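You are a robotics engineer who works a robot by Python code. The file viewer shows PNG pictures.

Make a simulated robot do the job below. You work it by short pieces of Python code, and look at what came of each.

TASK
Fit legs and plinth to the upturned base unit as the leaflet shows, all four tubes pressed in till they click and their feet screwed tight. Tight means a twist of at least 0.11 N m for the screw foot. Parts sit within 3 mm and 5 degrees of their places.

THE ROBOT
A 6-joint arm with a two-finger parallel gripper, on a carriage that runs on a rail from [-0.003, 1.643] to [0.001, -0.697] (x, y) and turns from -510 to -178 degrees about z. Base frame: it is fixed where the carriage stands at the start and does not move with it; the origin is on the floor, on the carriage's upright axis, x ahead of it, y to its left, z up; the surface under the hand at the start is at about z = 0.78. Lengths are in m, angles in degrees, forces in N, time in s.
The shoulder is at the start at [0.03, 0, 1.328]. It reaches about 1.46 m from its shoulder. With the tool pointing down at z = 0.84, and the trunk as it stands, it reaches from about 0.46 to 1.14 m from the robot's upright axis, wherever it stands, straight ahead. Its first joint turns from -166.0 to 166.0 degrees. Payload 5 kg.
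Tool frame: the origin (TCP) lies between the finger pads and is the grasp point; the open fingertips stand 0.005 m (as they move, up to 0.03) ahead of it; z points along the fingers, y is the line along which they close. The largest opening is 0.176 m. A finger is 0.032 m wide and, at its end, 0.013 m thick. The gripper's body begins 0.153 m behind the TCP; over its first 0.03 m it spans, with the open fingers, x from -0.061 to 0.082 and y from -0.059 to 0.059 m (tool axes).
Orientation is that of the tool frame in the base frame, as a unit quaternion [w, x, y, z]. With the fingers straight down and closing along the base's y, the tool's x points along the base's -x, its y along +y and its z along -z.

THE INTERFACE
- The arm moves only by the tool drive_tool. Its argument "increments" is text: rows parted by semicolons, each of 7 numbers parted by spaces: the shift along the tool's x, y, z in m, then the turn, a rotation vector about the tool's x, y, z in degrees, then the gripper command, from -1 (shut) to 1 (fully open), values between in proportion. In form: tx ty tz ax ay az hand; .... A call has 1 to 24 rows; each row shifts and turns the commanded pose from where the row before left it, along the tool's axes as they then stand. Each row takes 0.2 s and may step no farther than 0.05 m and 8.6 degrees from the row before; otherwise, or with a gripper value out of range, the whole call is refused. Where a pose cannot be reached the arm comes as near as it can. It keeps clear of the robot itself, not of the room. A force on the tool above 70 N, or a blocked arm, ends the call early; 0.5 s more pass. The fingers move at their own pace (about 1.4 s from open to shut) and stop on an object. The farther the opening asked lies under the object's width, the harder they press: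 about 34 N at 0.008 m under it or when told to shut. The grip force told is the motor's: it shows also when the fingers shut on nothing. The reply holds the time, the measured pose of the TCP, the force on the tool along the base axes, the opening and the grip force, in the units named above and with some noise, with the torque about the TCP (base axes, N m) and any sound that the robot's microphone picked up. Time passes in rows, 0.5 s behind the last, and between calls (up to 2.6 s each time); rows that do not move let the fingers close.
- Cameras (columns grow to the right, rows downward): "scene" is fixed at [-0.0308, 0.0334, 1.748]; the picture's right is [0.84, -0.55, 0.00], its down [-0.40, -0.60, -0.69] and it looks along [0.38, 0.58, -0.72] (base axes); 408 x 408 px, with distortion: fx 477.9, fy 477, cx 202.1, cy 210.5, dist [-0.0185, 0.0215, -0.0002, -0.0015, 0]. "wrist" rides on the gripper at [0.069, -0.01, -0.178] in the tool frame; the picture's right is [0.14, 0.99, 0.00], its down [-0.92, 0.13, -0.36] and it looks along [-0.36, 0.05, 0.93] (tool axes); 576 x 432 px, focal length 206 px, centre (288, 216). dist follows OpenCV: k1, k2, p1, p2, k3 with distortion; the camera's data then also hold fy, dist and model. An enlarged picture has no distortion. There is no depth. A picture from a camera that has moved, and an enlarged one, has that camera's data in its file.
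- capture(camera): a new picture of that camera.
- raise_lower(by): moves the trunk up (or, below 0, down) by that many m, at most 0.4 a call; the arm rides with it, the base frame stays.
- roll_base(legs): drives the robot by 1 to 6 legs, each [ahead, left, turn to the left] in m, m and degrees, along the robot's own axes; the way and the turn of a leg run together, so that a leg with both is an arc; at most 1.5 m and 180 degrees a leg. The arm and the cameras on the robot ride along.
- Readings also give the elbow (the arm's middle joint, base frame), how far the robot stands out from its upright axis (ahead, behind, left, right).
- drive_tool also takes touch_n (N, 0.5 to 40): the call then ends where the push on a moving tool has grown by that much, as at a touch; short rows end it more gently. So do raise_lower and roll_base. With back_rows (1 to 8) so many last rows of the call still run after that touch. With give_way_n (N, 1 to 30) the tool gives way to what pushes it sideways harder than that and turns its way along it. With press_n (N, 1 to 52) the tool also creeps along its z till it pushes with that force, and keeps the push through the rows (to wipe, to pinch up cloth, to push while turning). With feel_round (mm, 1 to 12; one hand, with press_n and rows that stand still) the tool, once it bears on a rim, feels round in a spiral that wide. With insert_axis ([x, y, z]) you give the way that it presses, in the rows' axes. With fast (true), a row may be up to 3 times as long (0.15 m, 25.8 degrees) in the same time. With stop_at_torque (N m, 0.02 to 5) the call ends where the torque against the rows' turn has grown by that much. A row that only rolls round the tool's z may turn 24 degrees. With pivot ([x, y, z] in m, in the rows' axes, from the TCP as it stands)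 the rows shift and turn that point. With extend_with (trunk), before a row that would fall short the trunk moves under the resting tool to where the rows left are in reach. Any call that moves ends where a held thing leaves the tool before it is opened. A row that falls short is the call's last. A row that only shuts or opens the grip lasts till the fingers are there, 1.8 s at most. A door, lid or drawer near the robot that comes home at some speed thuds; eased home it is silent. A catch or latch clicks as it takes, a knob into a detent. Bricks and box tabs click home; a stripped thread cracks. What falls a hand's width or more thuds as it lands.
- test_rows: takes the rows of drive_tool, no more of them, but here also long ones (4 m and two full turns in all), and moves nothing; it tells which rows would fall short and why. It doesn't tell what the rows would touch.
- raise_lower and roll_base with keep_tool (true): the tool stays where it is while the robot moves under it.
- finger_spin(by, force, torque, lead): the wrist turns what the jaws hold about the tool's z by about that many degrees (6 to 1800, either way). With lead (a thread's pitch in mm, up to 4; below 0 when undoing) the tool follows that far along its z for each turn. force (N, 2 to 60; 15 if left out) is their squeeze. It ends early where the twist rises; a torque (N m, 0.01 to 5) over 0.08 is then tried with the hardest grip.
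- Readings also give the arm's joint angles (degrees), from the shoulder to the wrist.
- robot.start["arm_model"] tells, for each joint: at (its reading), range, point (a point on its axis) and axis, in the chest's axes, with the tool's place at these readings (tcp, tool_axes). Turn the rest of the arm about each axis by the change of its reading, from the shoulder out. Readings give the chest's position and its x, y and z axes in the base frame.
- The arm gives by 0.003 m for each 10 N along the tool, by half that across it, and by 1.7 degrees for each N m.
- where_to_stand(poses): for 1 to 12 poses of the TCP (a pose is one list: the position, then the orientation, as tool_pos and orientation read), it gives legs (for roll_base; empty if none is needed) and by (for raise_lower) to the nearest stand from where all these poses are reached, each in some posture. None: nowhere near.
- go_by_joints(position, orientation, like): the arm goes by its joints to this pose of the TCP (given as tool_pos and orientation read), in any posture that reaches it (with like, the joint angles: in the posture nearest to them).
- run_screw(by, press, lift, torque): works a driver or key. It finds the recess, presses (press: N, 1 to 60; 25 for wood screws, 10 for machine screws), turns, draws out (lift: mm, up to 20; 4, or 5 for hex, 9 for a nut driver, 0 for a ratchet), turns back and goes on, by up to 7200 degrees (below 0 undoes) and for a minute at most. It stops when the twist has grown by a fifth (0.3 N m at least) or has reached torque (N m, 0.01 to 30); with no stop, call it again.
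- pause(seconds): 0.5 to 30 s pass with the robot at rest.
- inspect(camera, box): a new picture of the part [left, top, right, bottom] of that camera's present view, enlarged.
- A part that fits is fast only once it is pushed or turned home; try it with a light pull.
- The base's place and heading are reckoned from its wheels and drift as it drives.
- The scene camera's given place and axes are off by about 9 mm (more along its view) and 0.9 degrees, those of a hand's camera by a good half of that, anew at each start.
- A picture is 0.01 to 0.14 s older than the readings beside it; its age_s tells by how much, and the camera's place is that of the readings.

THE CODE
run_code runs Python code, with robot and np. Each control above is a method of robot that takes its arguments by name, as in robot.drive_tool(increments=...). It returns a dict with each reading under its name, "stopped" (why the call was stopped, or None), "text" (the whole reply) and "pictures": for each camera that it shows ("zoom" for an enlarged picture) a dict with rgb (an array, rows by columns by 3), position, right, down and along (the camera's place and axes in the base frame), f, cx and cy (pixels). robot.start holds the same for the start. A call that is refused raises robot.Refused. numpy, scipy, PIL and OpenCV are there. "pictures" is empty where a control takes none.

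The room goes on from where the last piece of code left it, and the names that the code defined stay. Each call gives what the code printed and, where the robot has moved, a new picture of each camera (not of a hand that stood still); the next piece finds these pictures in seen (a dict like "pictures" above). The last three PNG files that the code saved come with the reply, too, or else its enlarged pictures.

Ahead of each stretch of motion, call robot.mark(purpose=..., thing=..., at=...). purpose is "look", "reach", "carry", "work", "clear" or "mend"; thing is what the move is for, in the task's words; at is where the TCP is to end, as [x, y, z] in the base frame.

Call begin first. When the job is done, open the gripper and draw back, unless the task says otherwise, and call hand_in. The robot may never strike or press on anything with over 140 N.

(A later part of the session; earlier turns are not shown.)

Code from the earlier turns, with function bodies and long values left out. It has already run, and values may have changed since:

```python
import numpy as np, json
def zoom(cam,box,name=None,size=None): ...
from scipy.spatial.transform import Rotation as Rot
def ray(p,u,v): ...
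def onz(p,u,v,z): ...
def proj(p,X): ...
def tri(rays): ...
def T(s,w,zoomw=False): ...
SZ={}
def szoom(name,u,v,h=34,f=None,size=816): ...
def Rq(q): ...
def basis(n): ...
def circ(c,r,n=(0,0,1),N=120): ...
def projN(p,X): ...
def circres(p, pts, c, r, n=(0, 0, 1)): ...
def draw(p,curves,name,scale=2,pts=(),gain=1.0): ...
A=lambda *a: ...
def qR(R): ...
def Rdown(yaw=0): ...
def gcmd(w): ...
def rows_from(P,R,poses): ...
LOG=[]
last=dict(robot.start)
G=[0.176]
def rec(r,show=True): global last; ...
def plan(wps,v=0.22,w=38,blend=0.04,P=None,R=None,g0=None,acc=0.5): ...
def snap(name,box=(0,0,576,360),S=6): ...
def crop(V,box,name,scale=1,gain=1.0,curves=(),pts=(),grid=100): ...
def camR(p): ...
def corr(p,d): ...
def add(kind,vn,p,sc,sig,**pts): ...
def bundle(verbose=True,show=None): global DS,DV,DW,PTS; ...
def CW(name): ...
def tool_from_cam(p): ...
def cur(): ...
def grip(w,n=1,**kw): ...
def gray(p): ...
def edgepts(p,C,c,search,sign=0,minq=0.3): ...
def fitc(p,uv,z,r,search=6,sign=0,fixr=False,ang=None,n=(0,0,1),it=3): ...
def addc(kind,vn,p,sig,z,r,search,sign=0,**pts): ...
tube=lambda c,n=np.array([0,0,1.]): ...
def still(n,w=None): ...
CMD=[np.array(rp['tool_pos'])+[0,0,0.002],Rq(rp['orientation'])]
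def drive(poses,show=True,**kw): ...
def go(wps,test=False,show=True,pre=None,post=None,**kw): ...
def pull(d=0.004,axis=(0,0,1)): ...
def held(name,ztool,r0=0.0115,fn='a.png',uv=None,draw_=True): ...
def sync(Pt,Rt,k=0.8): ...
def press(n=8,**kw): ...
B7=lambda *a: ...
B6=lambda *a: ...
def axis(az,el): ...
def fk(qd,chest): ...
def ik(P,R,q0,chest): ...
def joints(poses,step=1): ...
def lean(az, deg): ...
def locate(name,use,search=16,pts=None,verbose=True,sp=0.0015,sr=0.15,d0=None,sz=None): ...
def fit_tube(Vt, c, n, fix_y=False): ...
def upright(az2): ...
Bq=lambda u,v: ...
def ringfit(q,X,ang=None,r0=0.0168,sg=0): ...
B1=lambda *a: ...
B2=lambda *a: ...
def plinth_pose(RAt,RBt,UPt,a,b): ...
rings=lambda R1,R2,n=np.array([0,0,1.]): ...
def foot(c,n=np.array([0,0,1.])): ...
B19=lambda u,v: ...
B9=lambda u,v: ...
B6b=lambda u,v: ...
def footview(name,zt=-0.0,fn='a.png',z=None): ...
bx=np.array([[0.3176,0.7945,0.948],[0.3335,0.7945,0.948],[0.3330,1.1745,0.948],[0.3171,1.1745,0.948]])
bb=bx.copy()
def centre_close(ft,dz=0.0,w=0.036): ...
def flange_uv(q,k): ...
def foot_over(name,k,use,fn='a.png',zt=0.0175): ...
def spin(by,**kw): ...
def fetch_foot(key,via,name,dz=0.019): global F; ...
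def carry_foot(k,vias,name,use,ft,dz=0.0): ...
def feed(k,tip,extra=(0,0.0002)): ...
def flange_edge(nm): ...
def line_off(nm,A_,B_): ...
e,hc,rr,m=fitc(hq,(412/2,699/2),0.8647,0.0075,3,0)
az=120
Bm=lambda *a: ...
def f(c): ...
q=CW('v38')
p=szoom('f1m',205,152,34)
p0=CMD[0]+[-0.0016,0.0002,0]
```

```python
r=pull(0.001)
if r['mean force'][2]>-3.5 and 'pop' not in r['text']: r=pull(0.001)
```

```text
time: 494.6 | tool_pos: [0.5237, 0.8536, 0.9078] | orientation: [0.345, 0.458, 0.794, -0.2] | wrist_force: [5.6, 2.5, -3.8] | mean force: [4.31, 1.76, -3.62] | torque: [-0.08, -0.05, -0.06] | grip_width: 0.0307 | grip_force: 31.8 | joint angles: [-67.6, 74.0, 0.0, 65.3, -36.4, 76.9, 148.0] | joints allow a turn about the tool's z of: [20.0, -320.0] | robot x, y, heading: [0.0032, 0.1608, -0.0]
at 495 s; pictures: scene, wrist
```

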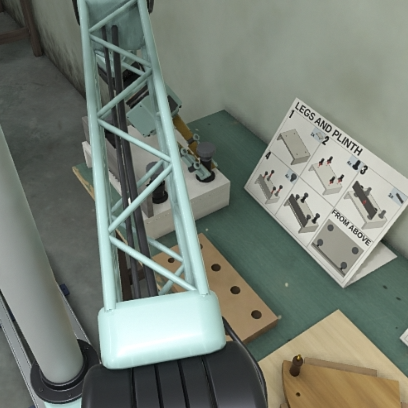

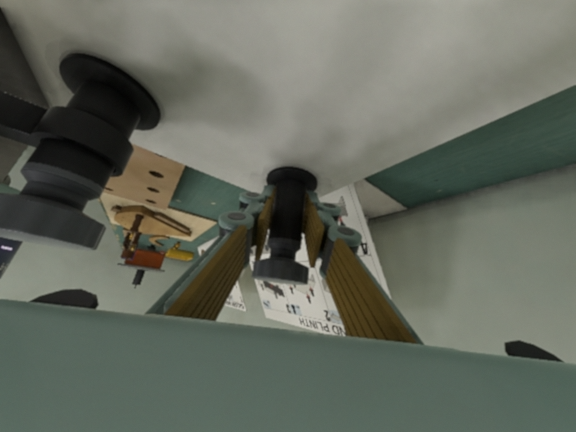

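```python
Pk=np.array([0.5285,0.8465,0.9835])
robot.mark(purpose='reach',thing='screw foot',at=Pk.tolist())
r=drive([(CMD[0],CMD[1],gcmd(0.068))]); G[0]=0.068
Pm,Rm=np.array(r['tool_pos']),Rq(r['orientation']); CMD[:]=[Pm,Rm]
wps=[((Pm+Pk)/2+[0,0,0.003],lean(az,23.5)@Rdown(-60),0.068),(Pk,Rdown(-60),0.064)]
r=go(wps,w=35)
ft=footview('v39',z=0.9652)
p=szoom('f1o',205,152,34); draw(corr(p,DS),[],'c.png',2,gain=1.6); print(flange_edge('f1o'))
```

```text
time: 495.8 | tool_pos: [0.5238, 0.8536, 0.9077] | orientation: [0.345, 0.458, 0.794, -0.2] | wrist_force: [-0.2, -0.3, -0.9] | mean force: [0.11, 0.18, -0.06] | torque: [0.0, -0.01, 0.01] | grip_width: 0.0676 | grip_force: 0.2 | joint angles: [-67.6, 74.1, 0.0, 65.2, -36.4, 77.0, 147.9] | joints allow a turn about the tool's z of: [20.0, -320.0] | robot x, y, heading: [0.0032, 0.1608, -0.0]
time: 498.0 | tool_pos: [0.5272, 0.8475, 0.9845] | orientation: [0.002, 0.501, 0.866, 0.0] | wrist_force: [0.1, 0.3, 0.4] | torque: [0.03, -0.02, -0.01] | grip_width: 0.0648 | grip_force: 0.1 | joint angles: [-54.1, 53.0, 0.0, 92.9, -0.2, 33.9, 114.4] | joints allow a turn about the tool's z of: [60.0, -280.0] | robot x, y, heading: [0.0032, 0.1608, -0.0]
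off target mm [-0.7  0.7  0.7] deg [-0.05 -0.18 -0.13]
foot top [0.5283 0.8463 0.9652] res 1.98 in tool [-0.0004 -0.0005  0.0187]
(np.float64(-0.79), np.int64(60), np.float64(0.15))
at 498 s; pictures: scene, wrist, a.png, c.png
```

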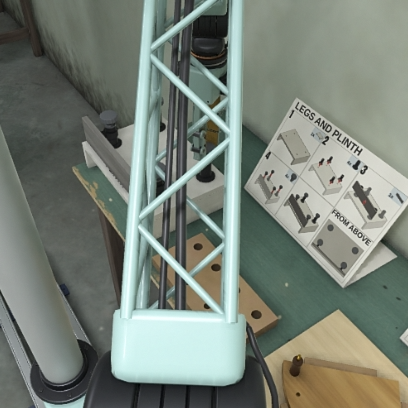

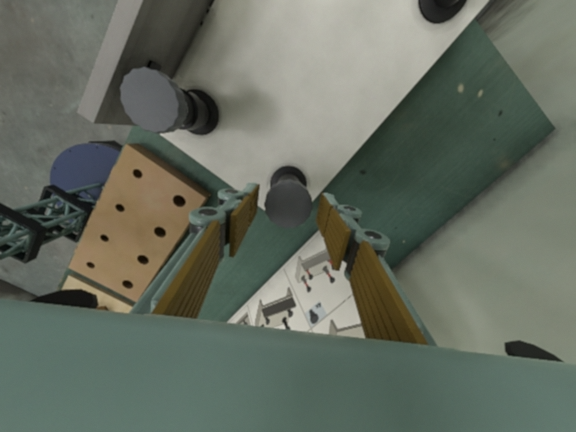

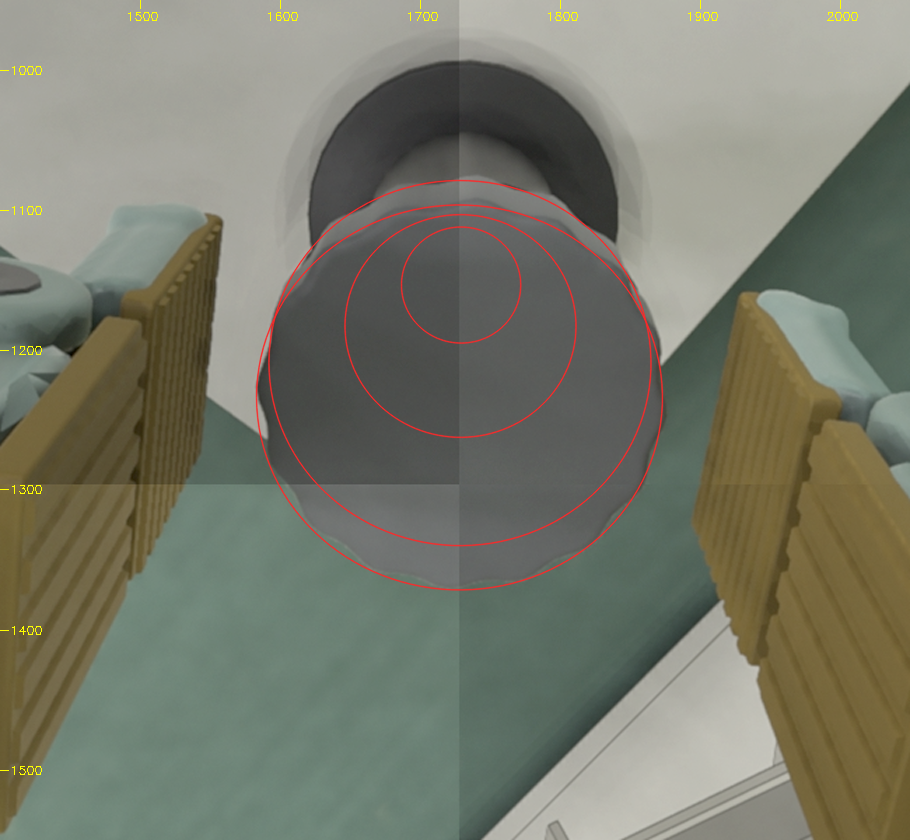

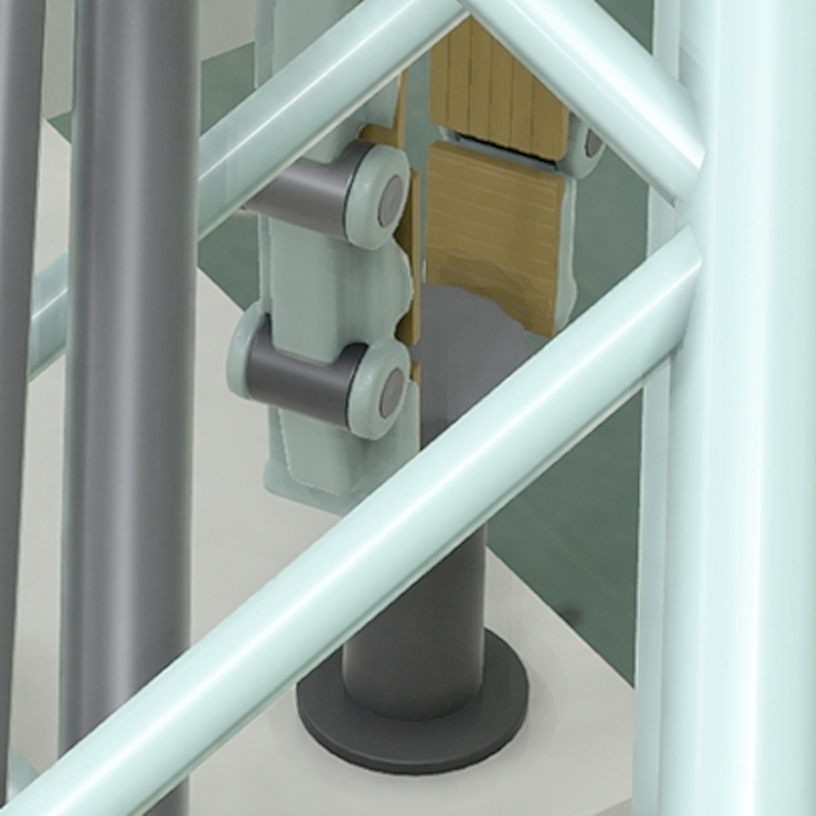

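```python
robot.mark(purpose='work',thing='screw foot',at=Pk.tolist())
r=grip(0.045)
def twist(n=3):
    t=[last['torque'][2]]
    for i in range(n): t.append(rec(robot.pause(seconds=0.5),False)['torque'][2])
    return float(np.mean(t))
t=twist(); print('twist',round(t,3)); tot=0
for i in range(6):
    if t>0.135 or 'pop' in last['text']: break
    st=float(np.clip((0.16-t)*1.7,0.06,0.2)); tot+=st
    Rn=CMD[1]@Rot.from_euler('z',st,degrees=True).as_matrix()
    r=drive([(CMD[0],Rn,gcmd(G[0]))],show=False); snd=[l for l in r['text'].split('\n') if 'heard' in l]
    t=twist(2); print('turned',round(tot,2),'twist',round(t,3),r['wrist_force'],r['joint angles'][6],snd)
    if snd: break
```

```text
time: 498.8 | tool_pos: [0.5278, 0.8471, 0.9856] | orientation: [0.001, 0.501, 0.866, 0.0] | wrist_force: [1.0, -1.0, -0.5] | mean force: [-0.1, -0.41, 0.24] | torque: [0.02, -0.02, -0.02] | grip_width: 0.0494 | grip_force: 12.7 | joint angles: [-54.1, 53.0, 0.0, 92.9, -0.1, 34.0, 114.3] | joints allow a turn about the tool's z of: [60.0, -280.0] | robot x, y, heading: [0.0032, 0.1608, -0.0]
twist 0.017
turned 0.2 twist -0.007 [0.1, -0.6, 0.1] 114.3 []
turned 0.4 twist -0.01 [-0.2, 0.4, 0.2] 114.3 []
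turned 0.6 twist 0.183 [0.9, -0.2, 2.0] 114.5 []
at 504 s; pictures: scene, wrist
```

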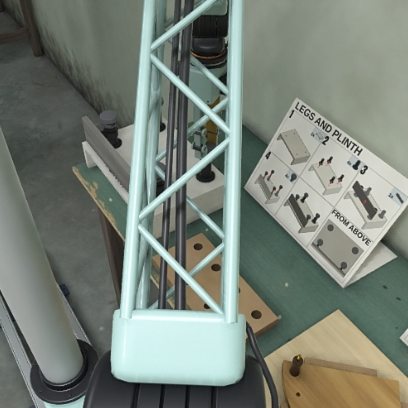

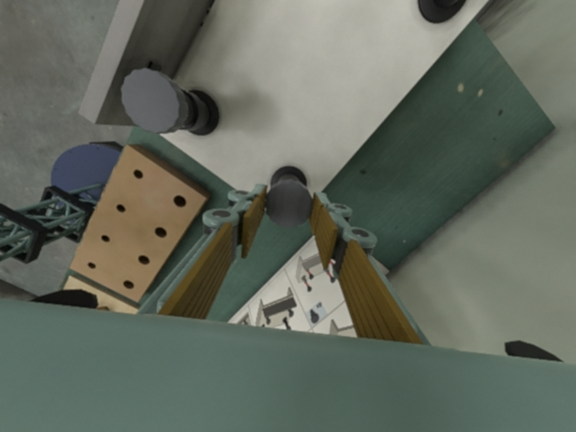

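```python
print([ (x['time'],x['torque'][2],[l for l in x['text'].split('\n') if 'heard' in l]) for x in LOG[-4:]])
robot.mark(purpose='clear',thing='screw foot',at=[0.55,0.55,1.10])
r=go([([0.528,0.847,1.06],Rdown(-60),0.09),([0.55,0.55,1.10],Rdown(-60),0.176)],pre=0.07,blend=0.04)
p=zoom('scene',[70,85,240,255]); SZ['end']=p
draw(corr(p,DS),[],'a.png',2.5,gain=1.3)
p=szoom('e1',150,196,40); draw(corr(p,DS),[bx,bb],'b.png',2,gain=1.4)
p=szoom('e2',180,135,50); draw(corr(p,DS),[],'c.png',2,gain=1.4)
```

```text
[(502.9, 0.02, []), (503.4, 0.22, []), (503.9, 0.18, []), (504.4, 0.15, [])]
time: 507.6 | tool_pos: [0.5491, 0.5501, 1.1027] | orientation: [-0.001, 0.498, 0.867, 0.003] | wrist_force: [-0.6, -0.5, -0.1] | torque: [0.03, 0.0, 0.01] | grip_width: 0.1756 | grip_force: 0.2 | joint angles: [-36.8, 34.2, 0.0, 120.1, 0.5, 25.5, 96.1] | joints allow a turn about the tool's z of: [70.0, -270.0] | robot x, y, heading: [0.0032, 0.1608, -0.0]
off target mm [-1.5  0.9  1.9] deg [ 0.29 -0.04  0.19]
at 508 s; pictures: scene, wrist, a.png, b.png, c.png
```

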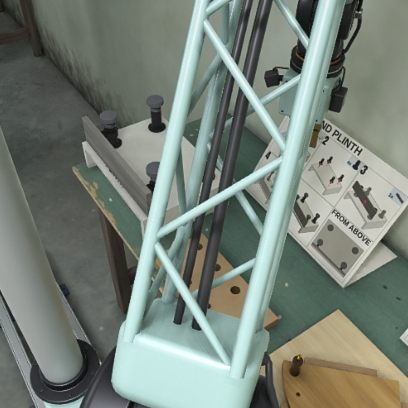

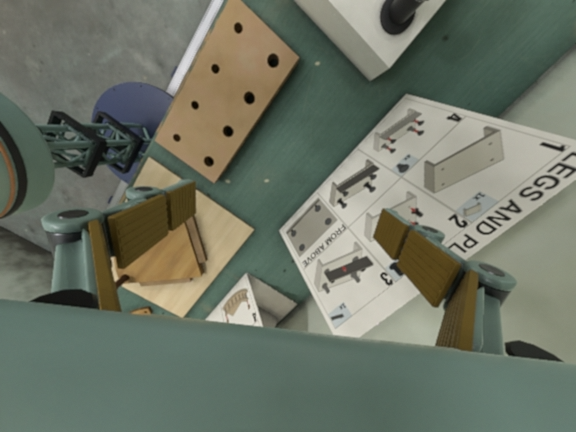

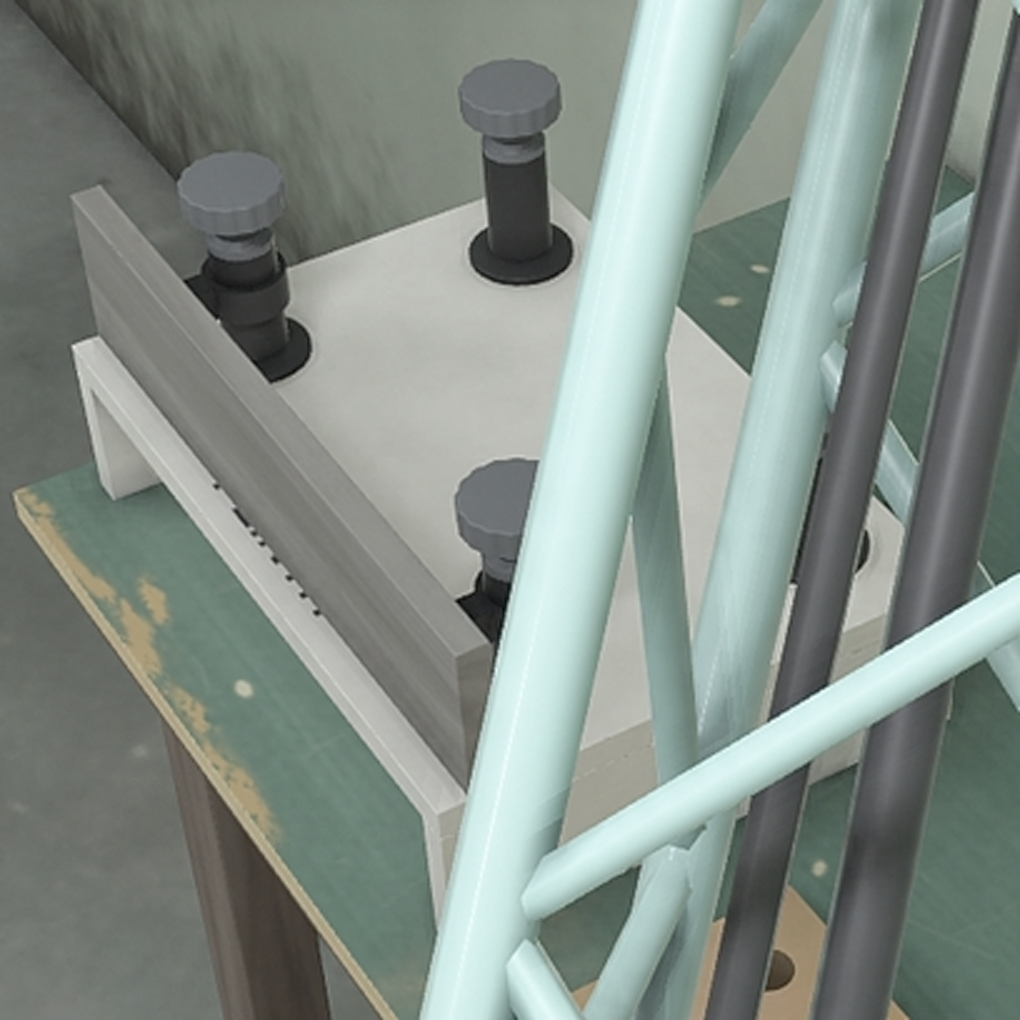

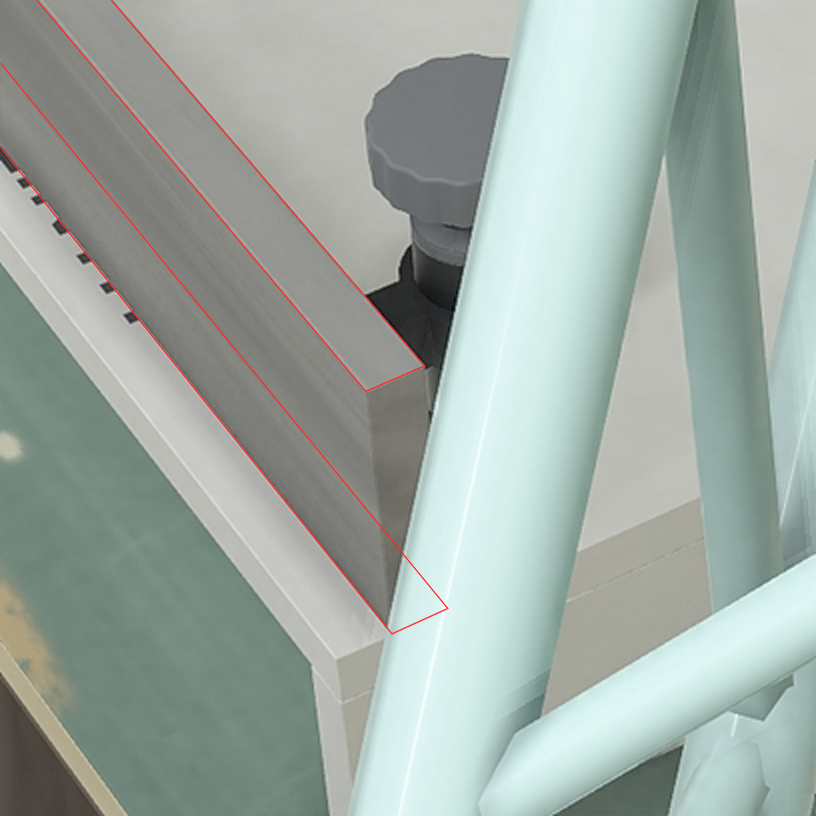

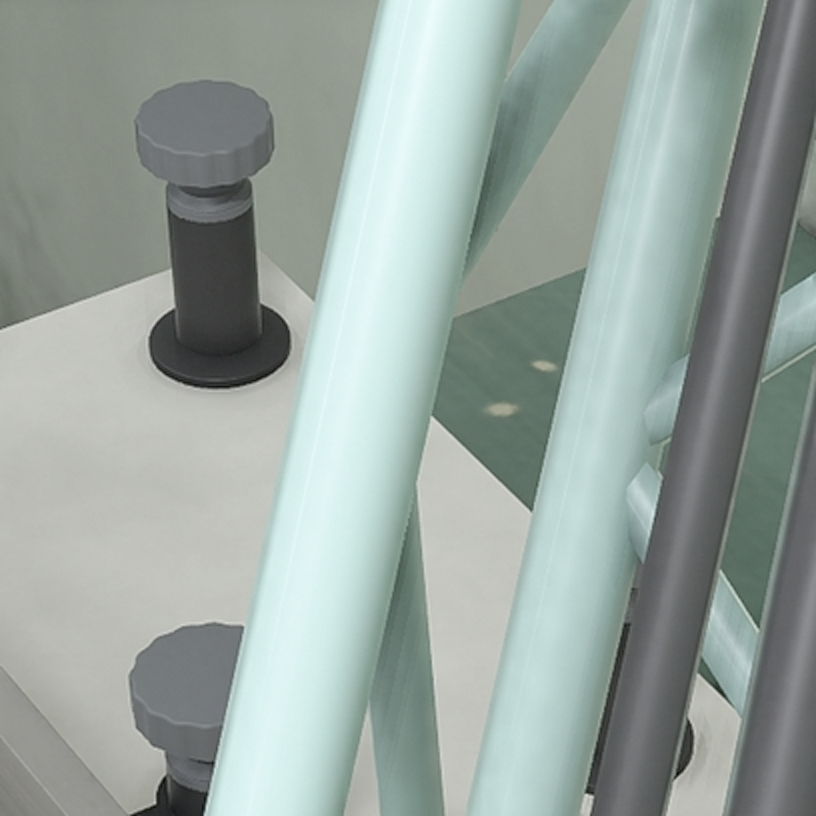

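```python
for x in LOG:
    s=[l for l in x['text'].split('\n') if l.startswith('heard')]
    if s: print(x['time'],x['tool_pos'],s)
print('max force',max(np.linalg.norm(x['wrist_force']) for x in LOG))
p=zoom('wrist',[340,0,468,96]); draw(corr(p,DW),tube(hc+[0,0,0.066])[2:5],'a.png',1.6,gain=1.5)
```

```text
15.5 [0.5259, 0.8486, 0.9166] ['heard: snap']
34.5 [0.53, 1.1174, 0.914] ['heard: snap']
61.7 [0.3885, 0.8402, 0.9144] ['heard: snap']
79.9 [0.3791, 1.1208, 0.9059] ['heard: snap']
439.6 [0.5292, 0.8472, 0.9863] ['heard: pop']
484.3 [0.5244, 0.8518, 0.9132] ['heard: snap']
490.5 [0.5242, 0.8533, 0.9105] ['heard: pop']
493.8 [0.5237, 0.8537, 0.9078] ['heard: snap']
max force 45.99326037584203
at 508 s; pictures: a.png
```

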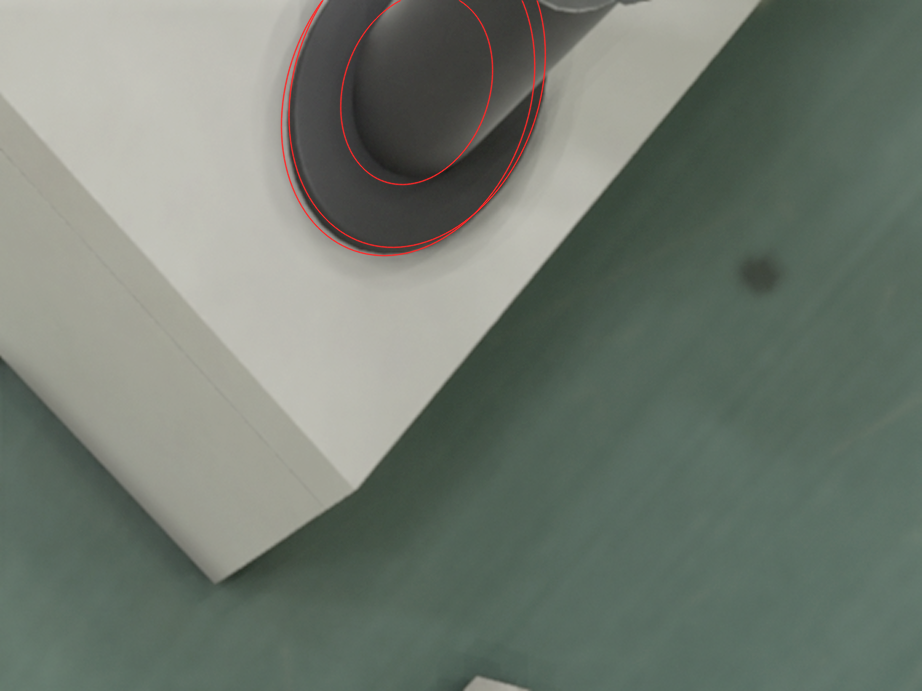

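Request:
hand_in()

```text
Handed in.
```

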